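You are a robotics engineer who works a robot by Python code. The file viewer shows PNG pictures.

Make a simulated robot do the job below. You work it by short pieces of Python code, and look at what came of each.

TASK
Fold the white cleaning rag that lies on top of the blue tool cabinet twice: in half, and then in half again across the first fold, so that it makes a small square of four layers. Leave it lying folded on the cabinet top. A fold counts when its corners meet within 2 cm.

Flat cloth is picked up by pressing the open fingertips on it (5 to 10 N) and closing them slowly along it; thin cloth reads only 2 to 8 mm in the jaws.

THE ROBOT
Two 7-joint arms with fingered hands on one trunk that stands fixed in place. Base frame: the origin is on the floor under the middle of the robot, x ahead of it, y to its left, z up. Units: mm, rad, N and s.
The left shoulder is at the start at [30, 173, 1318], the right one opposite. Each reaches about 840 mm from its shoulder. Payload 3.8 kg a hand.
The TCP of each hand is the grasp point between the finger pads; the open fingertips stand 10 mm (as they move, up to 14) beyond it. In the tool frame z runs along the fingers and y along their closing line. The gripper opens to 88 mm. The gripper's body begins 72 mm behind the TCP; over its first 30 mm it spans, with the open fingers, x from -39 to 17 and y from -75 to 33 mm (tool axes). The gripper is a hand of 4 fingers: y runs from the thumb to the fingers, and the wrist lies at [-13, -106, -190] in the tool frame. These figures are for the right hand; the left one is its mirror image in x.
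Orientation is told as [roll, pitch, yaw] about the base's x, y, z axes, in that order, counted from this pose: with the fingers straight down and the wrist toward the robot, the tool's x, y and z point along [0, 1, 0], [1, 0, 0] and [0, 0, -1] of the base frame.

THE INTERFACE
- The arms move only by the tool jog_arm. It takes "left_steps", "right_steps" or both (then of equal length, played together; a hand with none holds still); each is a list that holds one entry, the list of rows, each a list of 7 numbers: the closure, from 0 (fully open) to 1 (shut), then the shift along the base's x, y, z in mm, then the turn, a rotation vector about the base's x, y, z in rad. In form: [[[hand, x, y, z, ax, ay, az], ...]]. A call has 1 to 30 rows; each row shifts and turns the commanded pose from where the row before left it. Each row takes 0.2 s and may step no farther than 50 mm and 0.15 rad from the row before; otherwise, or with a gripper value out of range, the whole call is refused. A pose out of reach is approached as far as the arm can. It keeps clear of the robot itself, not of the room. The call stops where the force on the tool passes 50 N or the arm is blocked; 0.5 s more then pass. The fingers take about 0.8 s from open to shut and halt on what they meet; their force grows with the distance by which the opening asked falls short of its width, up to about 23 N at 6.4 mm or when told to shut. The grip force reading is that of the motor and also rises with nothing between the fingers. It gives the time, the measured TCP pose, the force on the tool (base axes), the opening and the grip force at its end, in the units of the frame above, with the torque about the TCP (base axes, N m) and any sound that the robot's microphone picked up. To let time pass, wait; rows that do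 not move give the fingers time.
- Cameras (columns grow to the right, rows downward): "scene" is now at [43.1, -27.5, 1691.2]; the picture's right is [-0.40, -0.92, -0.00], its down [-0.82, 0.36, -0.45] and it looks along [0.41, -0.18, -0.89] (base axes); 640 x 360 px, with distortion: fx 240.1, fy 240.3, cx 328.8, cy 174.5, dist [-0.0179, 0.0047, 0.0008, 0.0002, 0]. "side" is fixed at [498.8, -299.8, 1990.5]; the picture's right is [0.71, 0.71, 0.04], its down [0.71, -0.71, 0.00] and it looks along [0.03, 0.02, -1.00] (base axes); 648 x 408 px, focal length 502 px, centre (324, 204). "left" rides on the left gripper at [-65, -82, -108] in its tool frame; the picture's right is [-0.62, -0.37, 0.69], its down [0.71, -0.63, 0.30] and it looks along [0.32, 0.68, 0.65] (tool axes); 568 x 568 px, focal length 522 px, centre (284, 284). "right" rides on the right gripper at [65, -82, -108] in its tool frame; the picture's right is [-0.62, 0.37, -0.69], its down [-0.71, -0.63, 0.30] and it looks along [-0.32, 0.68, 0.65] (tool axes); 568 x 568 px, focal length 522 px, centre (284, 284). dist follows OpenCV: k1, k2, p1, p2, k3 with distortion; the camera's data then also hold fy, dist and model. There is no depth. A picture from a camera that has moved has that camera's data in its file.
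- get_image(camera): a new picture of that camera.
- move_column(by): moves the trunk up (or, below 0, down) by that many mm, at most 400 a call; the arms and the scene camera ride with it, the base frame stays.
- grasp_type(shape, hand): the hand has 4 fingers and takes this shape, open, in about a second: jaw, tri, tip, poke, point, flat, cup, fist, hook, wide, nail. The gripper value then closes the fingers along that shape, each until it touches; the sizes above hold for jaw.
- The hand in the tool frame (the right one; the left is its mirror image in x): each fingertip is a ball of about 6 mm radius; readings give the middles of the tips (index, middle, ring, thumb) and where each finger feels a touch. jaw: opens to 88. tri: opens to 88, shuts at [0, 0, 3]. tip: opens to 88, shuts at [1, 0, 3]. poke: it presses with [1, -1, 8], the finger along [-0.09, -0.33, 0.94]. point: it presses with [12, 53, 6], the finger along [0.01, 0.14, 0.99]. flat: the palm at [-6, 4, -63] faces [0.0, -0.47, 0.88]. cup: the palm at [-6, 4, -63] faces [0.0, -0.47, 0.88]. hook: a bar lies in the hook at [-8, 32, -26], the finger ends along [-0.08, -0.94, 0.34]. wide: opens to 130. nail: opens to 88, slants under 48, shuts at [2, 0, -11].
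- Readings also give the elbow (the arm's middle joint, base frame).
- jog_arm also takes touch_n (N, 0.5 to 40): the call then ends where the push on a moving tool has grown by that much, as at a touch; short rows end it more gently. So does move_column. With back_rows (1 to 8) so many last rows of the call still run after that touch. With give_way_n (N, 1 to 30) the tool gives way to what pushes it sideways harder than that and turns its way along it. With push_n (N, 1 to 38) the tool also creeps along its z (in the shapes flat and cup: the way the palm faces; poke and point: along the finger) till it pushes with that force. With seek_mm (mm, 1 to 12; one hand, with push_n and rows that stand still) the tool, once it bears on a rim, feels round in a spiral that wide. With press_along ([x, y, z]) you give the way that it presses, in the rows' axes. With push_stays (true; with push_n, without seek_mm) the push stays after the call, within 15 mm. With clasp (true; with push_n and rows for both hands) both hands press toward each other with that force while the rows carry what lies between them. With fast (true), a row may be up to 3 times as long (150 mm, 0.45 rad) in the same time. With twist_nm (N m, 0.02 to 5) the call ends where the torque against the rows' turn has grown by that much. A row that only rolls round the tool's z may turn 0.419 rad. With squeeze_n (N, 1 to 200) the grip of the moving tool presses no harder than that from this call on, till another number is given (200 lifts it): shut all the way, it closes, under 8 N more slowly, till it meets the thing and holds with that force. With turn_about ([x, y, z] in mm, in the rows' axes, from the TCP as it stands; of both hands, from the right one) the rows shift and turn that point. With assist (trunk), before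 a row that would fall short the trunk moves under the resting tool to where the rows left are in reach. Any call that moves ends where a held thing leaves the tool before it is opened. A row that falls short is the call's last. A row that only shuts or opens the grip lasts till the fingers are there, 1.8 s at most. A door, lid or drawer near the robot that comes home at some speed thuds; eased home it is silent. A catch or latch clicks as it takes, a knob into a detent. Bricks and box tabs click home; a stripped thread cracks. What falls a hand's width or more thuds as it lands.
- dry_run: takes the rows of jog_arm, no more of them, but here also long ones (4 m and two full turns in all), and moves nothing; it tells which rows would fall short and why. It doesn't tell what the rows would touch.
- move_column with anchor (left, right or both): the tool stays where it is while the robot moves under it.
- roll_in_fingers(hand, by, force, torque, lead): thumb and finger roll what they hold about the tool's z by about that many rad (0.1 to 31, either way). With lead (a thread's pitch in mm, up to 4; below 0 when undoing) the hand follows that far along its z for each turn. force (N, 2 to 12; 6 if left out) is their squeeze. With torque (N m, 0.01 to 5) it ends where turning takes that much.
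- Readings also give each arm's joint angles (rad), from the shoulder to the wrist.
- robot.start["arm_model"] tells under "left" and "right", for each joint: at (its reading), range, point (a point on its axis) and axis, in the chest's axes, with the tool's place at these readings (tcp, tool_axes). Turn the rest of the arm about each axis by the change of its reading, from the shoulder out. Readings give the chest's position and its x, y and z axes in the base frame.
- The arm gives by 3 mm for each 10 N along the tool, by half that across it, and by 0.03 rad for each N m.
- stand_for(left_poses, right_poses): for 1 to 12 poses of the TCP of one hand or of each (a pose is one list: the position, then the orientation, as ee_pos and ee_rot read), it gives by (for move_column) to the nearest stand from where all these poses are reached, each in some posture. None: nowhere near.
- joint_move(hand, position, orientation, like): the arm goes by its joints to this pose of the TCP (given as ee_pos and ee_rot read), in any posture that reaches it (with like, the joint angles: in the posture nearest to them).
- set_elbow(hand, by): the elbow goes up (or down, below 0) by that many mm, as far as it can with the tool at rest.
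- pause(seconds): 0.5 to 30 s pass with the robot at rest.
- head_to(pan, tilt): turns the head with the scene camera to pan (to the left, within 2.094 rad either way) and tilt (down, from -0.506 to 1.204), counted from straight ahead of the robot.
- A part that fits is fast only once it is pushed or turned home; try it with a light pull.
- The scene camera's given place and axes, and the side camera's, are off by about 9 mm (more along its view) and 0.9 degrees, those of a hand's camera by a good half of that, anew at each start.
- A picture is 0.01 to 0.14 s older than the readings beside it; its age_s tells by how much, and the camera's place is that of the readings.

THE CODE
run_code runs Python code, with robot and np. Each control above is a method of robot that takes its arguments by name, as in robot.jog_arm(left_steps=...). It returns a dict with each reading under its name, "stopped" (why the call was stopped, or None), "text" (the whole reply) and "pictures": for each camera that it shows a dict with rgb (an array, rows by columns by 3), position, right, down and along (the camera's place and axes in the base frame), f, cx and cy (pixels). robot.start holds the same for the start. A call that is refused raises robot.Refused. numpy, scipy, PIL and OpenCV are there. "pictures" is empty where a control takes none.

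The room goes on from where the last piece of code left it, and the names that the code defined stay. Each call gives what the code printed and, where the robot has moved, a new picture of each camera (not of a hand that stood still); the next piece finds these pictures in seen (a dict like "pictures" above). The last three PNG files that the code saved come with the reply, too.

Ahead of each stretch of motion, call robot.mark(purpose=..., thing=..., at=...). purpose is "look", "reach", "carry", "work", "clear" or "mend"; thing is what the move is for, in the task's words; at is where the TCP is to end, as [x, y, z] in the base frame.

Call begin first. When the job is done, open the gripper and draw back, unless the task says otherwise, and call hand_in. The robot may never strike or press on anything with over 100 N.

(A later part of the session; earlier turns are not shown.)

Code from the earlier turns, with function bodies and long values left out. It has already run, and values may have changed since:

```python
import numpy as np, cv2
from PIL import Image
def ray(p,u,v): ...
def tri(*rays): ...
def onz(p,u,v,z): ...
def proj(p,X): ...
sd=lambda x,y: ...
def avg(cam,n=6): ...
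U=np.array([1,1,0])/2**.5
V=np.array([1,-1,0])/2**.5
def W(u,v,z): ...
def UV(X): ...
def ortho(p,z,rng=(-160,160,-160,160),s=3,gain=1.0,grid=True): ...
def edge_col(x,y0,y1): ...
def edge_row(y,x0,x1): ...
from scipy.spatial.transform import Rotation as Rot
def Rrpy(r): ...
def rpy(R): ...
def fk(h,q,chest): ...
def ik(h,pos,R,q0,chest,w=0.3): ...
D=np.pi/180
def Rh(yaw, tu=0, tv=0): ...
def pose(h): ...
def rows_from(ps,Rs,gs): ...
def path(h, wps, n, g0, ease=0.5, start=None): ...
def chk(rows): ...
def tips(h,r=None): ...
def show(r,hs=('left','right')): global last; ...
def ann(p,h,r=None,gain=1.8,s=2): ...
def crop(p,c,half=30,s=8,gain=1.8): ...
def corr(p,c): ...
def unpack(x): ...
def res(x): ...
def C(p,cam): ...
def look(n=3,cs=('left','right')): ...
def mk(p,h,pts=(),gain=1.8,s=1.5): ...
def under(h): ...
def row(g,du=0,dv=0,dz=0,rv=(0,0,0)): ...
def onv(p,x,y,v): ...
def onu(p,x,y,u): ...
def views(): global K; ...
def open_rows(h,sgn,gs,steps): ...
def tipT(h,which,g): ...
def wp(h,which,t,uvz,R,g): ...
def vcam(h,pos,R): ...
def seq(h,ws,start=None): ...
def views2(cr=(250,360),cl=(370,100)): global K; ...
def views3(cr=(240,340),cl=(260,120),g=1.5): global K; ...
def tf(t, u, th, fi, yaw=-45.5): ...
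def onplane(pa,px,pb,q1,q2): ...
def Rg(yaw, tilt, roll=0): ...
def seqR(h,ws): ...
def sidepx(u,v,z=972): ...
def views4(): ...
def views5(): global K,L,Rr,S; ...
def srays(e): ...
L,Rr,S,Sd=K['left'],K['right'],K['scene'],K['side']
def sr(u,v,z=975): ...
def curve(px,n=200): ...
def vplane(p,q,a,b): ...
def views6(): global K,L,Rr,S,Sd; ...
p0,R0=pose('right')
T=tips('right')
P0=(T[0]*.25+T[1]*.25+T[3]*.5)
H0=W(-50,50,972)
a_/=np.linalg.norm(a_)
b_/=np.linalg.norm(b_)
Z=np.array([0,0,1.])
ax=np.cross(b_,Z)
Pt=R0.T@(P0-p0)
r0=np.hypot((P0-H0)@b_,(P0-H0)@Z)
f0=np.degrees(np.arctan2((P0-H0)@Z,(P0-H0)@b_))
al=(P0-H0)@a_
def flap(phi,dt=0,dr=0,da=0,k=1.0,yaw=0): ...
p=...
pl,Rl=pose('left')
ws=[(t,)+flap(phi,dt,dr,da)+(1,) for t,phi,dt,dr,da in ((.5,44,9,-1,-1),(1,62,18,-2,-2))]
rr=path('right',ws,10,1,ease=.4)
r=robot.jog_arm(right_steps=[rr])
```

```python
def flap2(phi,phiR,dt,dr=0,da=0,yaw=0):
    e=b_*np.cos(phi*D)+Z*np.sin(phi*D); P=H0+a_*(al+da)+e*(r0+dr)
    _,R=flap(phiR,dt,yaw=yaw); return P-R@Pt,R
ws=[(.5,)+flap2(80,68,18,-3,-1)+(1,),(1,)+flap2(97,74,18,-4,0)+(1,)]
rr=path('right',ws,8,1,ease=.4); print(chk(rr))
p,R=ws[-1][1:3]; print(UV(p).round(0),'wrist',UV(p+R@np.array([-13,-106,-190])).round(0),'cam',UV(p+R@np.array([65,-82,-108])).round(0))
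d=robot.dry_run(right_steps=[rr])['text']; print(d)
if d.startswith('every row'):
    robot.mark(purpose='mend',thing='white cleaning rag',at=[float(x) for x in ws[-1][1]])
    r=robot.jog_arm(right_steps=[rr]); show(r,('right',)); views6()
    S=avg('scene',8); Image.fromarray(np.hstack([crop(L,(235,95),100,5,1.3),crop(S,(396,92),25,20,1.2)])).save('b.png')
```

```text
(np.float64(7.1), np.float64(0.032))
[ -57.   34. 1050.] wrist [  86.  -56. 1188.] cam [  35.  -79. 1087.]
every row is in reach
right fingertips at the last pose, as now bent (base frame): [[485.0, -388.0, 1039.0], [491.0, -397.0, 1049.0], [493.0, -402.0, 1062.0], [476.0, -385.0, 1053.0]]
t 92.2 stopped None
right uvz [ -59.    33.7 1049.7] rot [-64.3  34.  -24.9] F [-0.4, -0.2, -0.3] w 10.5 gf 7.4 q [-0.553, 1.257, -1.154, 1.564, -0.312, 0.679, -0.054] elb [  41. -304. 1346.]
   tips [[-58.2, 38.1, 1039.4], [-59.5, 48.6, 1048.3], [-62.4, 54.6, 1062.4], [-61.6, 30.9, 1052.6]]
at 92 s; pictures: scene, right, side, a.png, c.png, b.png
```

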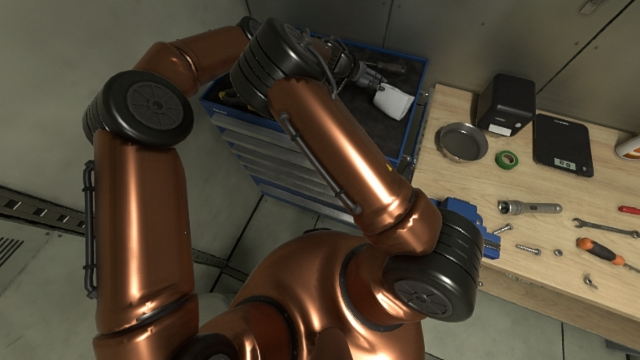

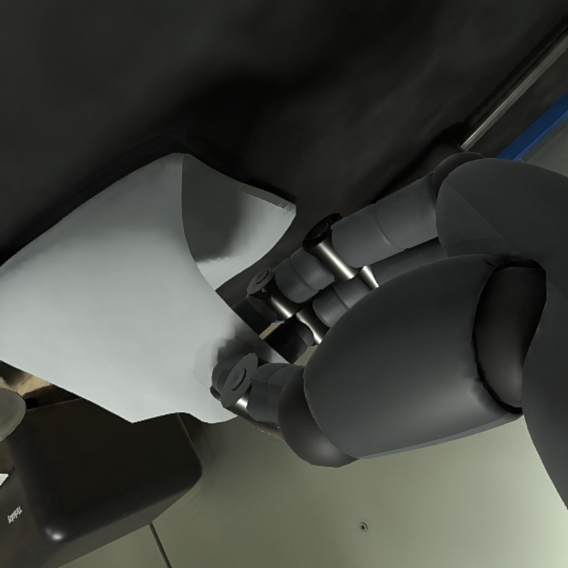

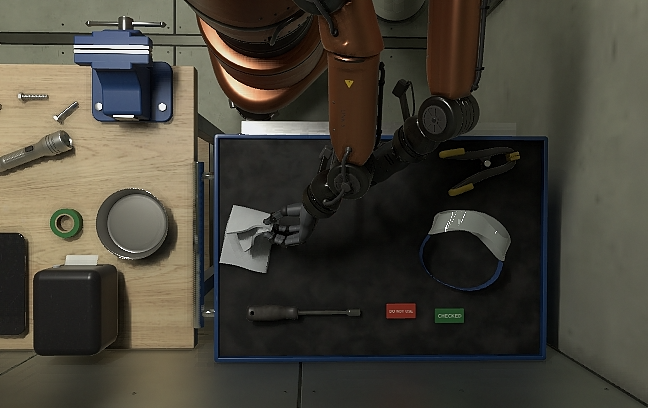

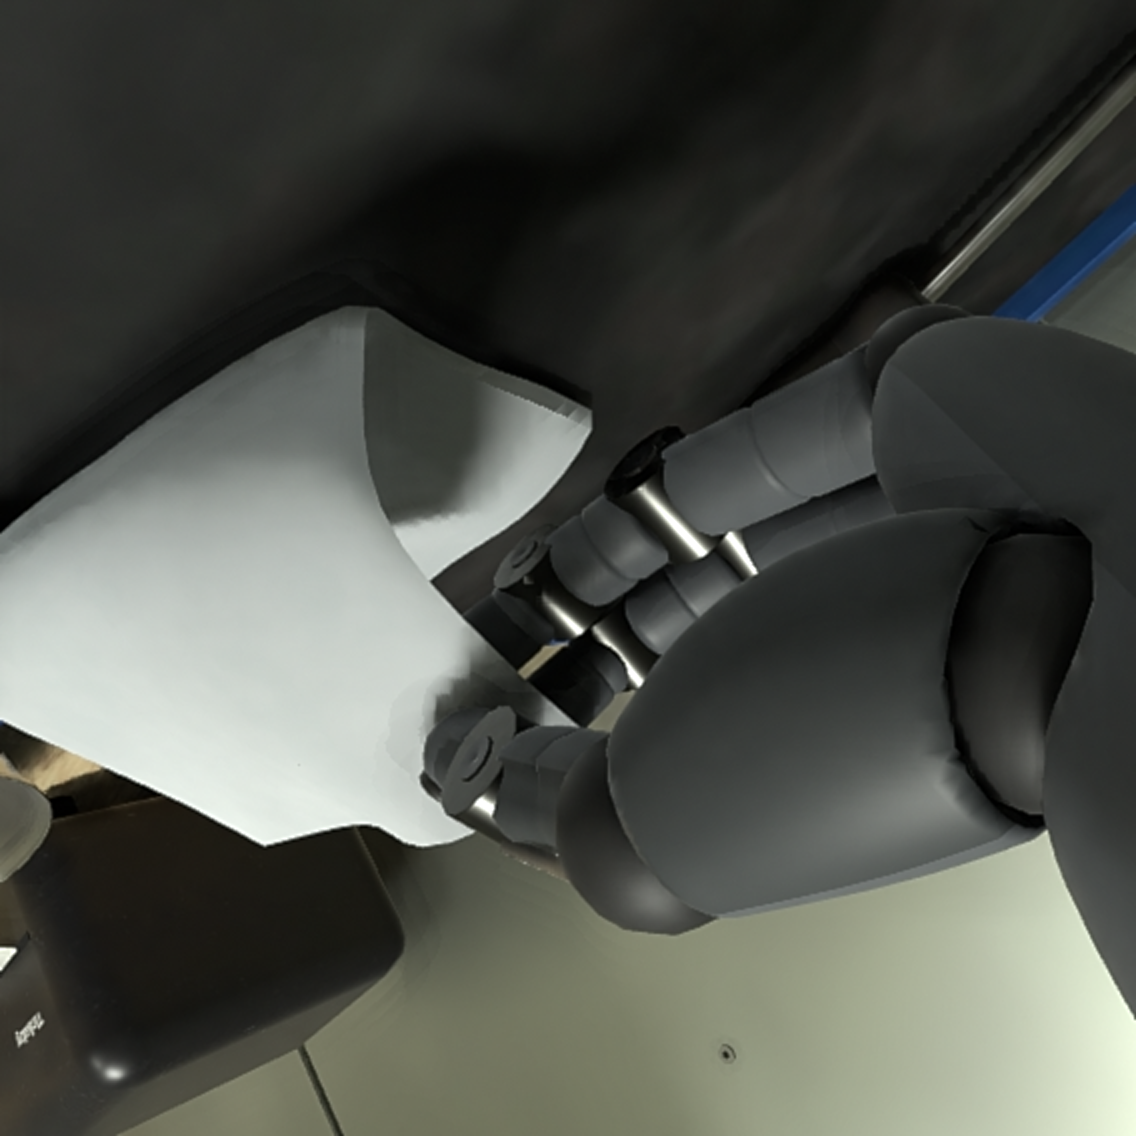

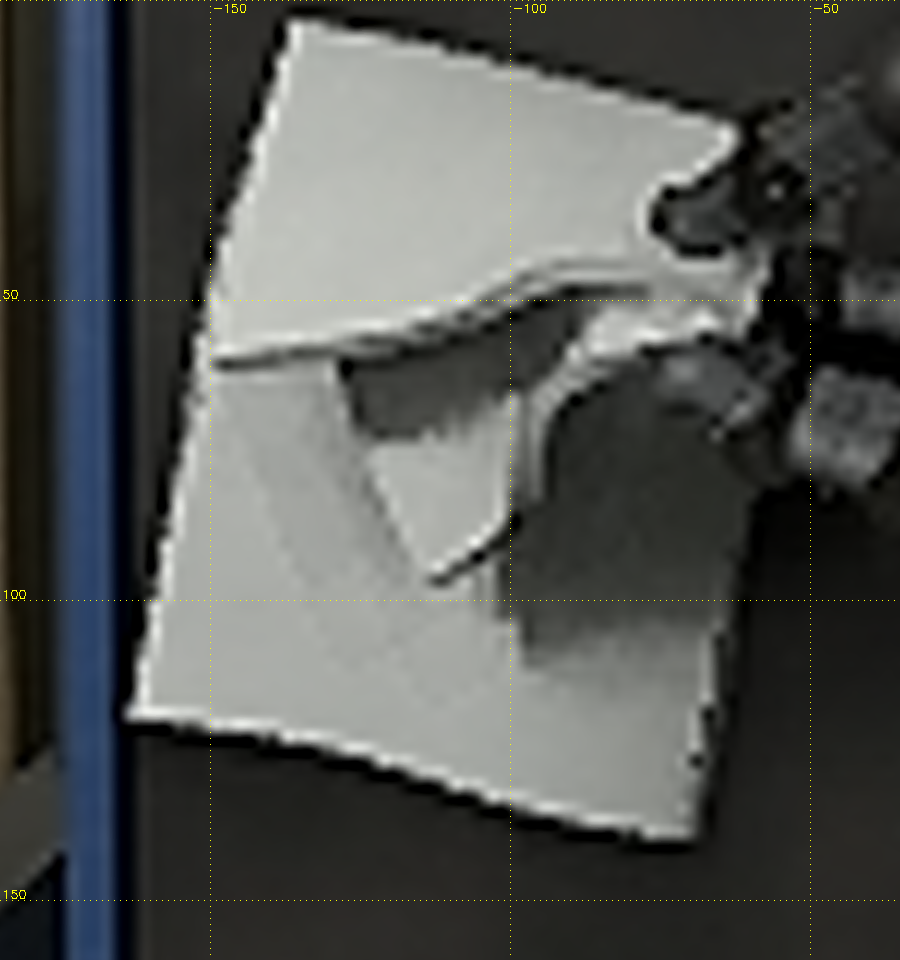

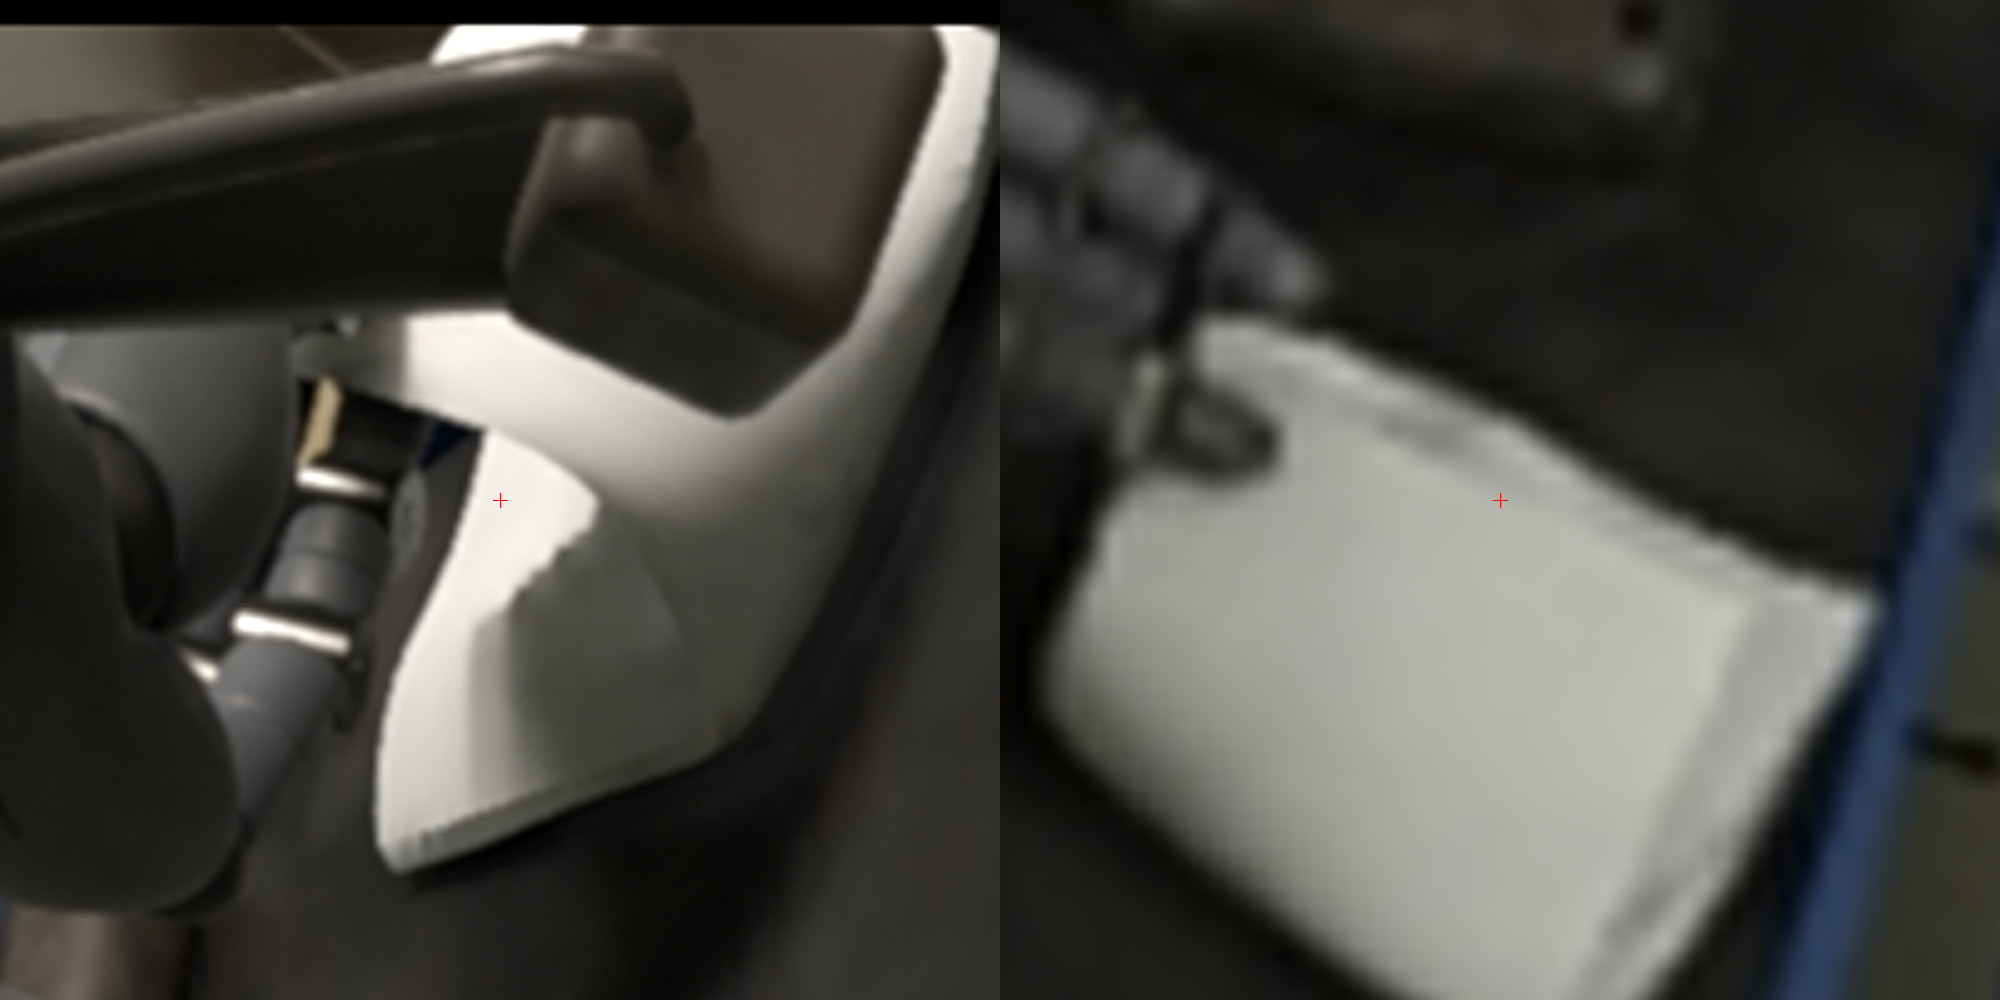

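```python
ws=[(.5,)+flap2(80,68,22,-3,0)+(1,),(1,)+flap2(60,58,24,-2,0)+(1,)]
rr=path('right',ws,9,1,ease=.4); print(chk(rr))
d=robot.dry_run(right_steps=[rr])['text']; print(d)
def views7():
    global S
    views6(); S=avg('scene',8); Image.fromarray(np.hstack([crop(L,(235,95),100,5,1.3),crop(S,(396,95),25,20,1.2)])).save('b.png')
if d.startswith('every row'):
    robot.mark(purpose='mend',thing='white cleaning rag',at=[float(x) for x in ws[-1][1]])
    r=robot.jog_arm(right_steps=[rr]); show(r,('right',)); views7()
```

```text
(np.float64(6.9), np.float64(0.047))
every row is in reach
right fingertips at the last pose, as now bent (base frame): [[510.0, -428.0, 1032.0], [516.0, -439.0, 1038.0], [520.0, -448.0, 1050.0], [504.0, -428.0, 1047.0]]
t 94.6 stopped None
right uvz [ -68.7   85.2 1042.6] rot [-54.   48.2 -23.4] F [0.4, 0.3, -0.6] w 10.5 gf 7.7 q [-0.185, 1.201, -0.944, 1.075, -0.215, 1.061, -0.375] elb [ -12. -211. 1318.]
   tips [[-67.7, 86.7, 1031.5], [-70.3, 99.0, 1037.2], [-74.9, 107.7, 1048.8], [-71.4, 81.9, 1046.3]]
at 95 s; pictures: scene, right, side, a.png, c.png, b.png
```

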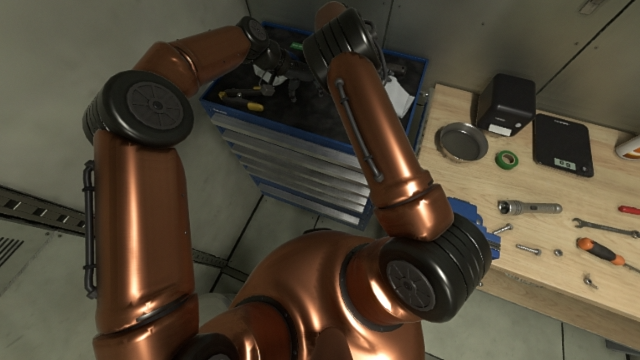

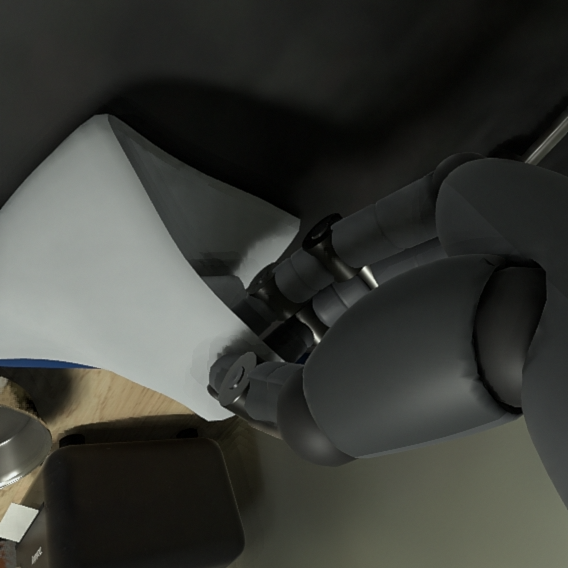

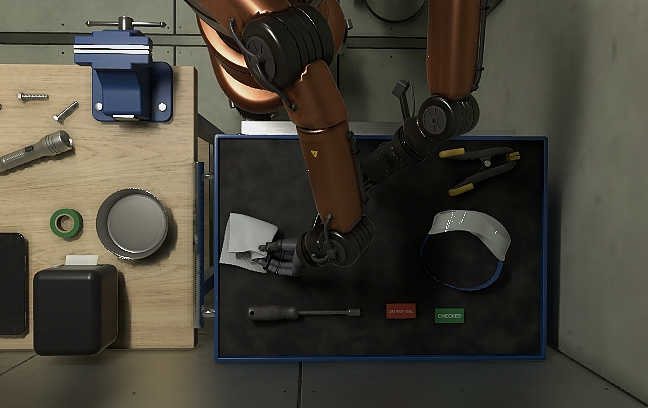

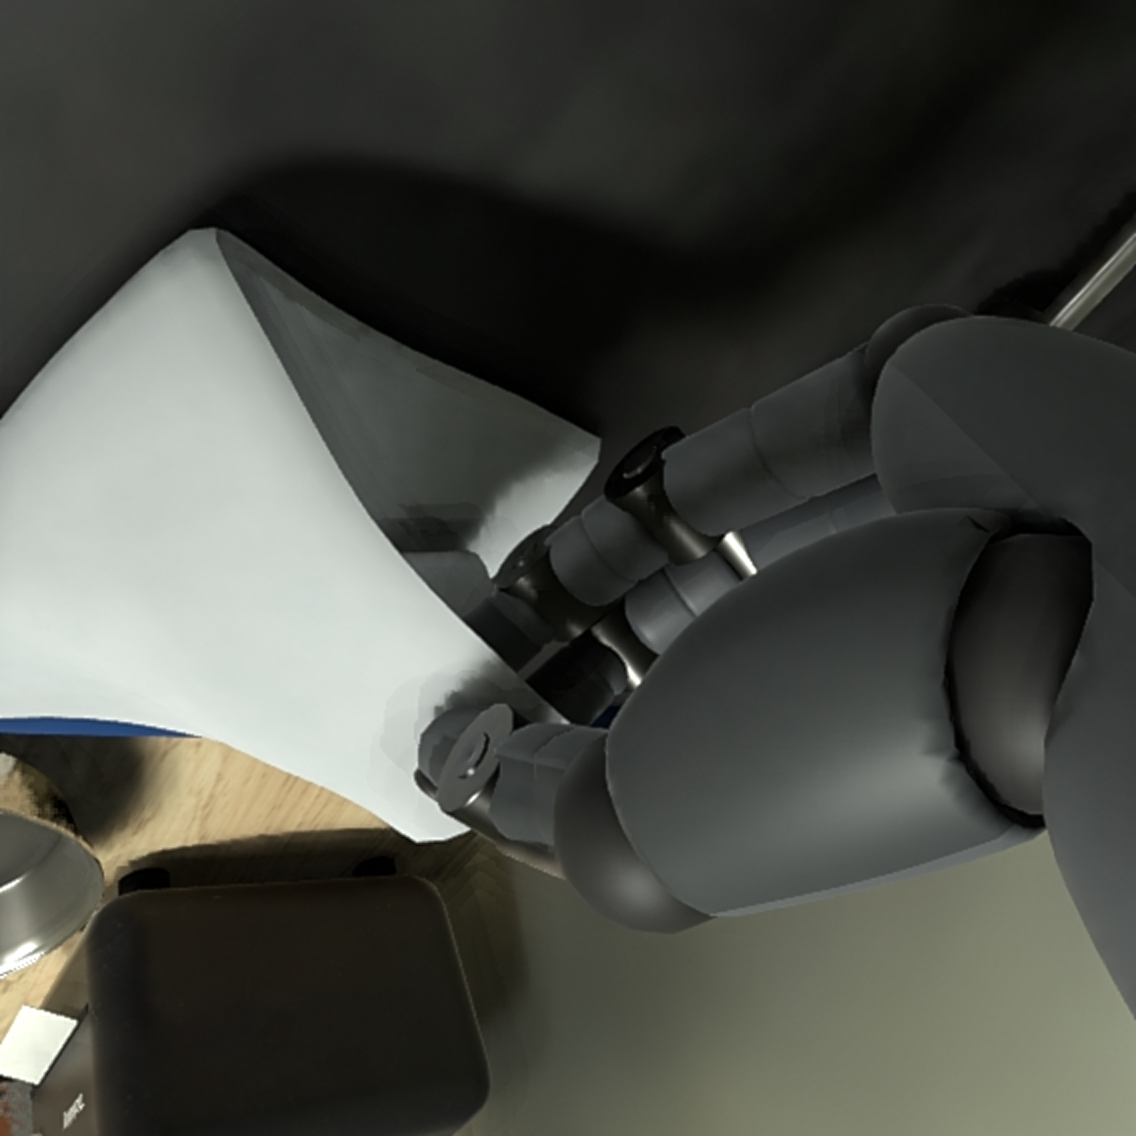

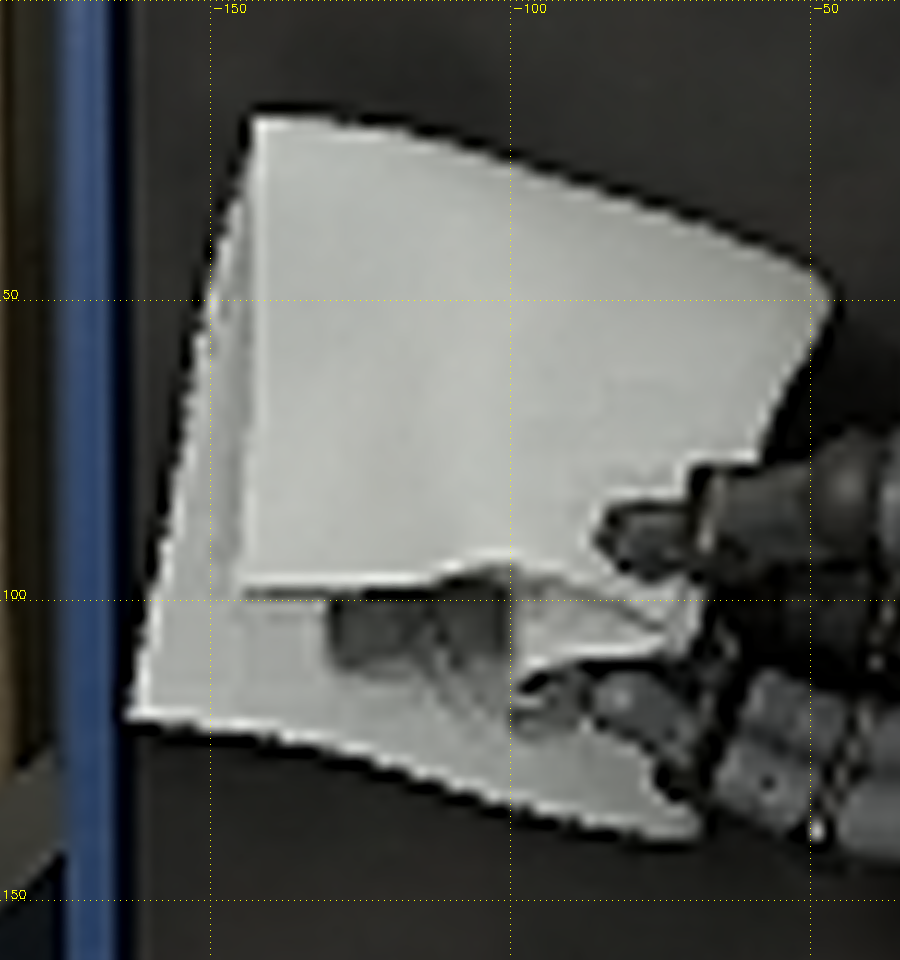

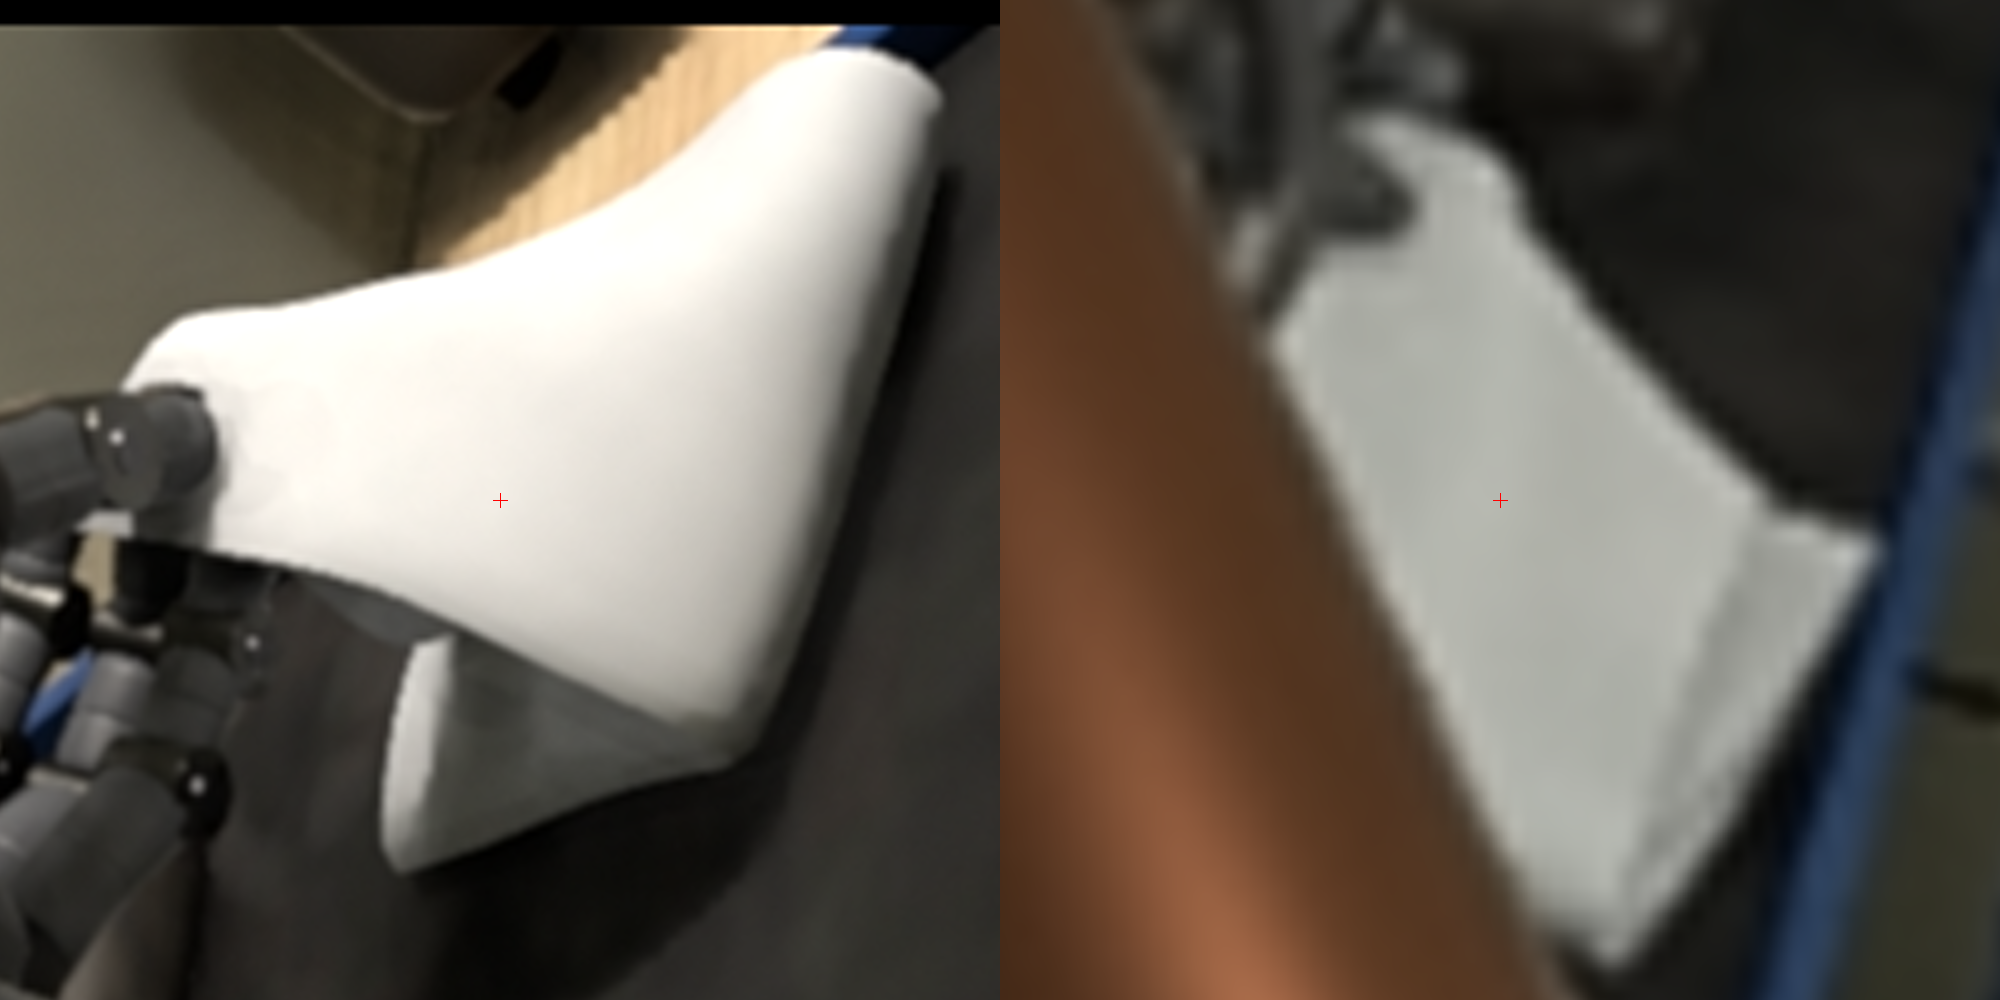

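```python
K=look(14,cs=('left','right','side')); L,Rr,Sd=K['left'],K['right'],K['side']
Image.fromarray(crop(Rr,(225,280),55,10,2.6)).save('a.png')
Image.fromarray(crop(L,(215,120),40,13,3.0)).save('b.png')
Image.fromarray(ortho(Sd,985,rng=(-150,-60,75,145),s=12,gain=1.25)).save('c.png')
print(UV(Rr['position']),UV(L['position']))
for q in ((236,276),(245,290),(200,276)):
    print(q,[UV(onz(Rr,*q,z)).round(0).tolist() for z in (972,980,990,1000)])
for q in ((215,123),(198,113)):
    print(q,[UV(onz(L,*q,z)).round(0).tolist() for z in (972,980,990,1000)])
```

```text
[  25.4893422     7.61501151 1111.47328062] [ 161.04319286 -179.67458968 1160.72075644]
(236, 276) [[-104.0, 126.0, 972.0], [-97.0, 119.0, 980.0], [-88.0, 110.0, 990.0], [-78.0, 102.0, 1000.0]]
(245, 290) [[-112.0, 135.0, 972.0], [-104.0, 127.0, 980.0], [-94.0, 118.0, 990.0], [-84.0, 109.0, 1000.0]]
(200, 276) [[-108.0, 110.0, 972.0], [-100.0, 104.0, 980.0], [-90.0, 97.0, 990.0], [-81.0, 89.0, 1000.0]]
(215, 123) [[-113.0, 141.0, 972.0], [-101.0, 128.0, 980.0], [-87.0, 111.0, 990.0], [-72.0, 94.0, 1000.0]]
(198, 113) [[-140.0, 173.0, 972.0], [-127.0, 158.0, 980.0], [-111.0, 140.0, 990.0], [-95.0, 121.0, 1000.0]]
at 95 s; pictures: a.png, b.png, c.png
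```

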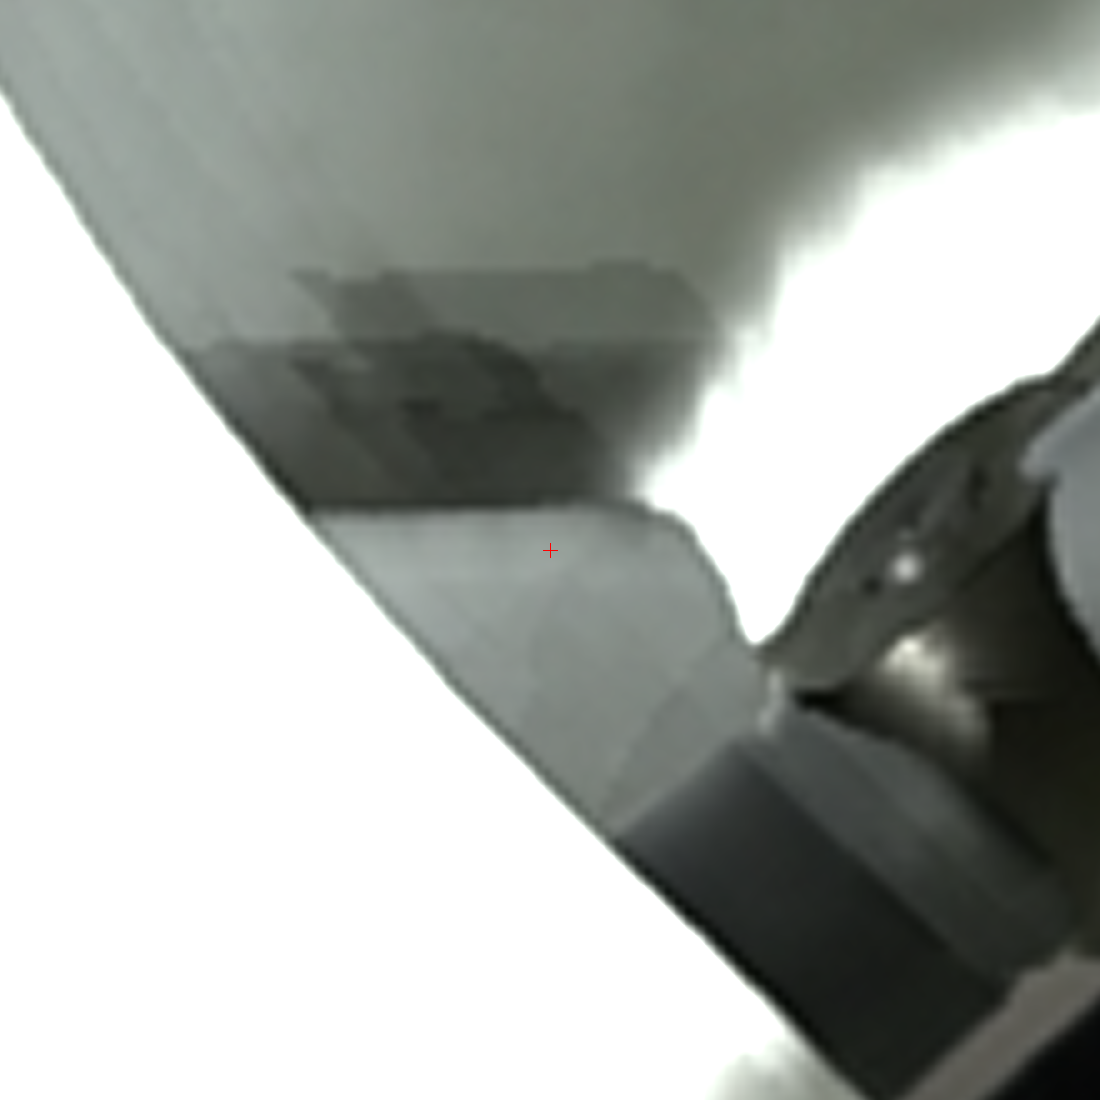

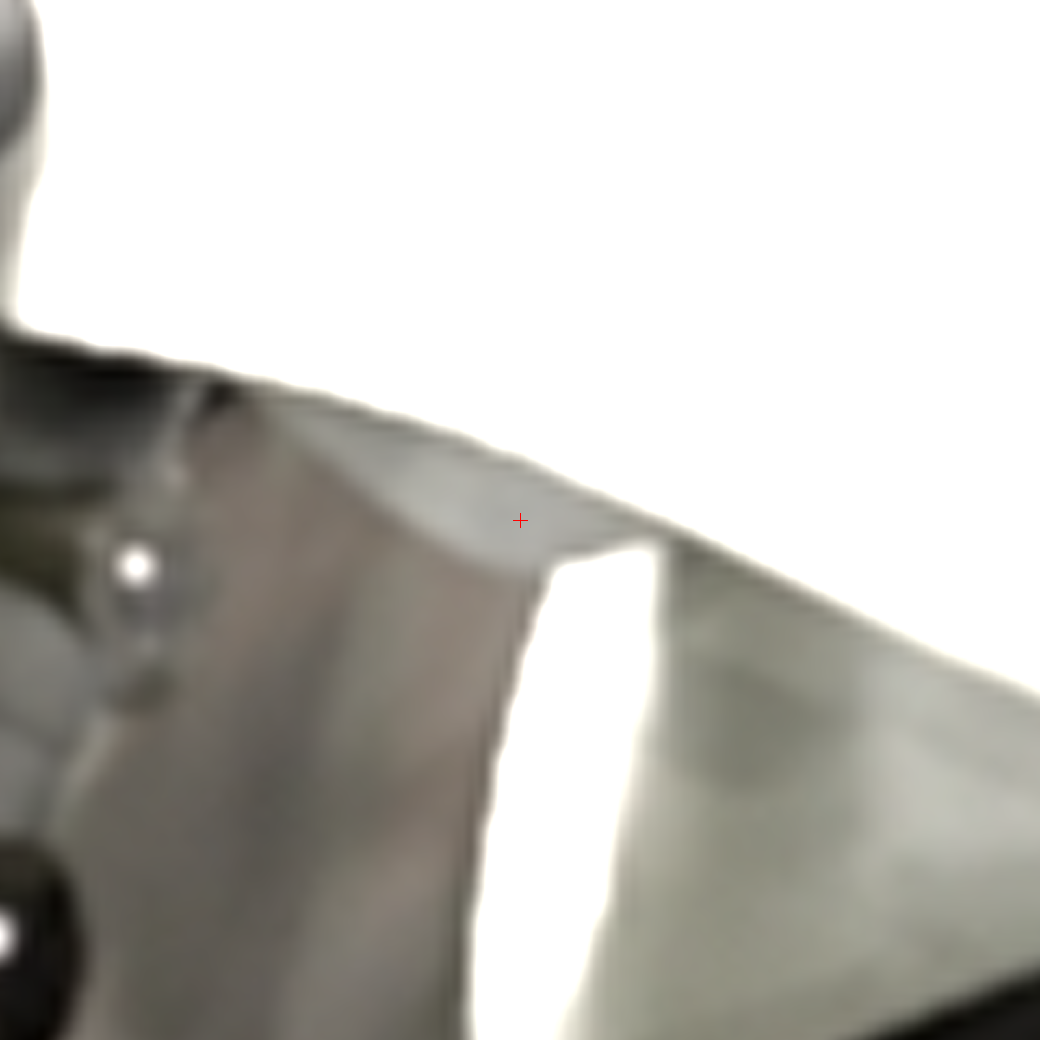

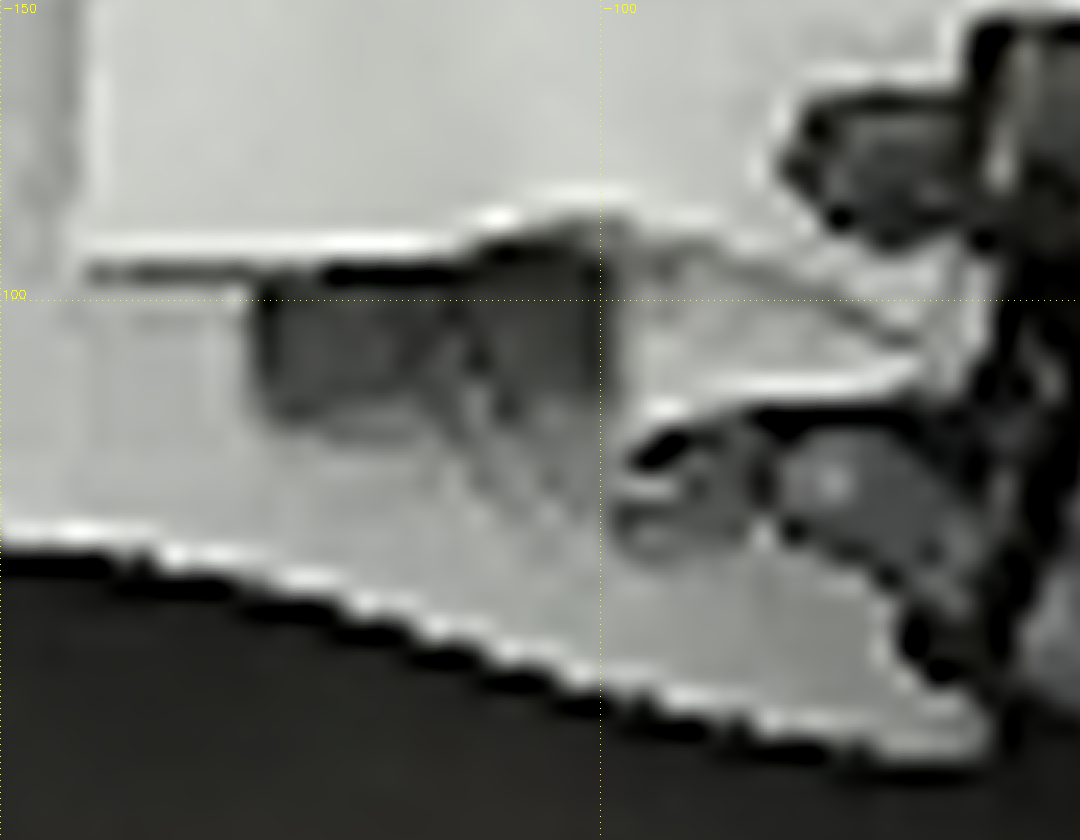

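```python
ws=[(.45,)+flap2(53,50,4,-2,-4)+(1,),(1,)+flap2(38,36,-5,-1,-8)+(1,)]
rr=path('right',ws,9,1,ease=.3); print(chk(rr), UV(ws[-1][1]))
d=robot.dry_run(right_steps=[rr])['text']; print(d)
if d.startswith('every row'):
    robot.mark(purpose='mend',thing='white cleaning rag',at=[float(x) for x in ws[-1][1]])
    r=robot.jog_arm(right_steps=[rr]); show(r,('right',)); views7()
```

```text
(np.float64(4.9), np.float64(0.104)) [ -70.71294835  107.98954694 1024.99289813]
every row is in reach
right fingertips at the last pose, as now bent (base frame): [[524.0, -439.0, 1016.0], [534.0, -449.0, 1018.0], [540.0, -461.0, 1025.0], [517.0, -448.0, 1029.0]]
t 96.8 stopped None
right uvz [ -70.9  105.8 1025.8] rot [-14.2  41.   26.8] F [0.3, 0.2, 0.5] w 10.6 gf 8.3 q [0.103, 0.923, -0.538, 1.136, -0.086, 0.892, -0.976] elb [-105. -173. 1363.]
   tips [[-64.1, 103.9, 1016.0], [-65.6, 117.3, 1017.4], [-69.3, 129.8, 1024.3], [-74.6, 103.7, 1028.5]]
at 97 s; pictures: scene, right, side, a.png, c.png, b.png
```

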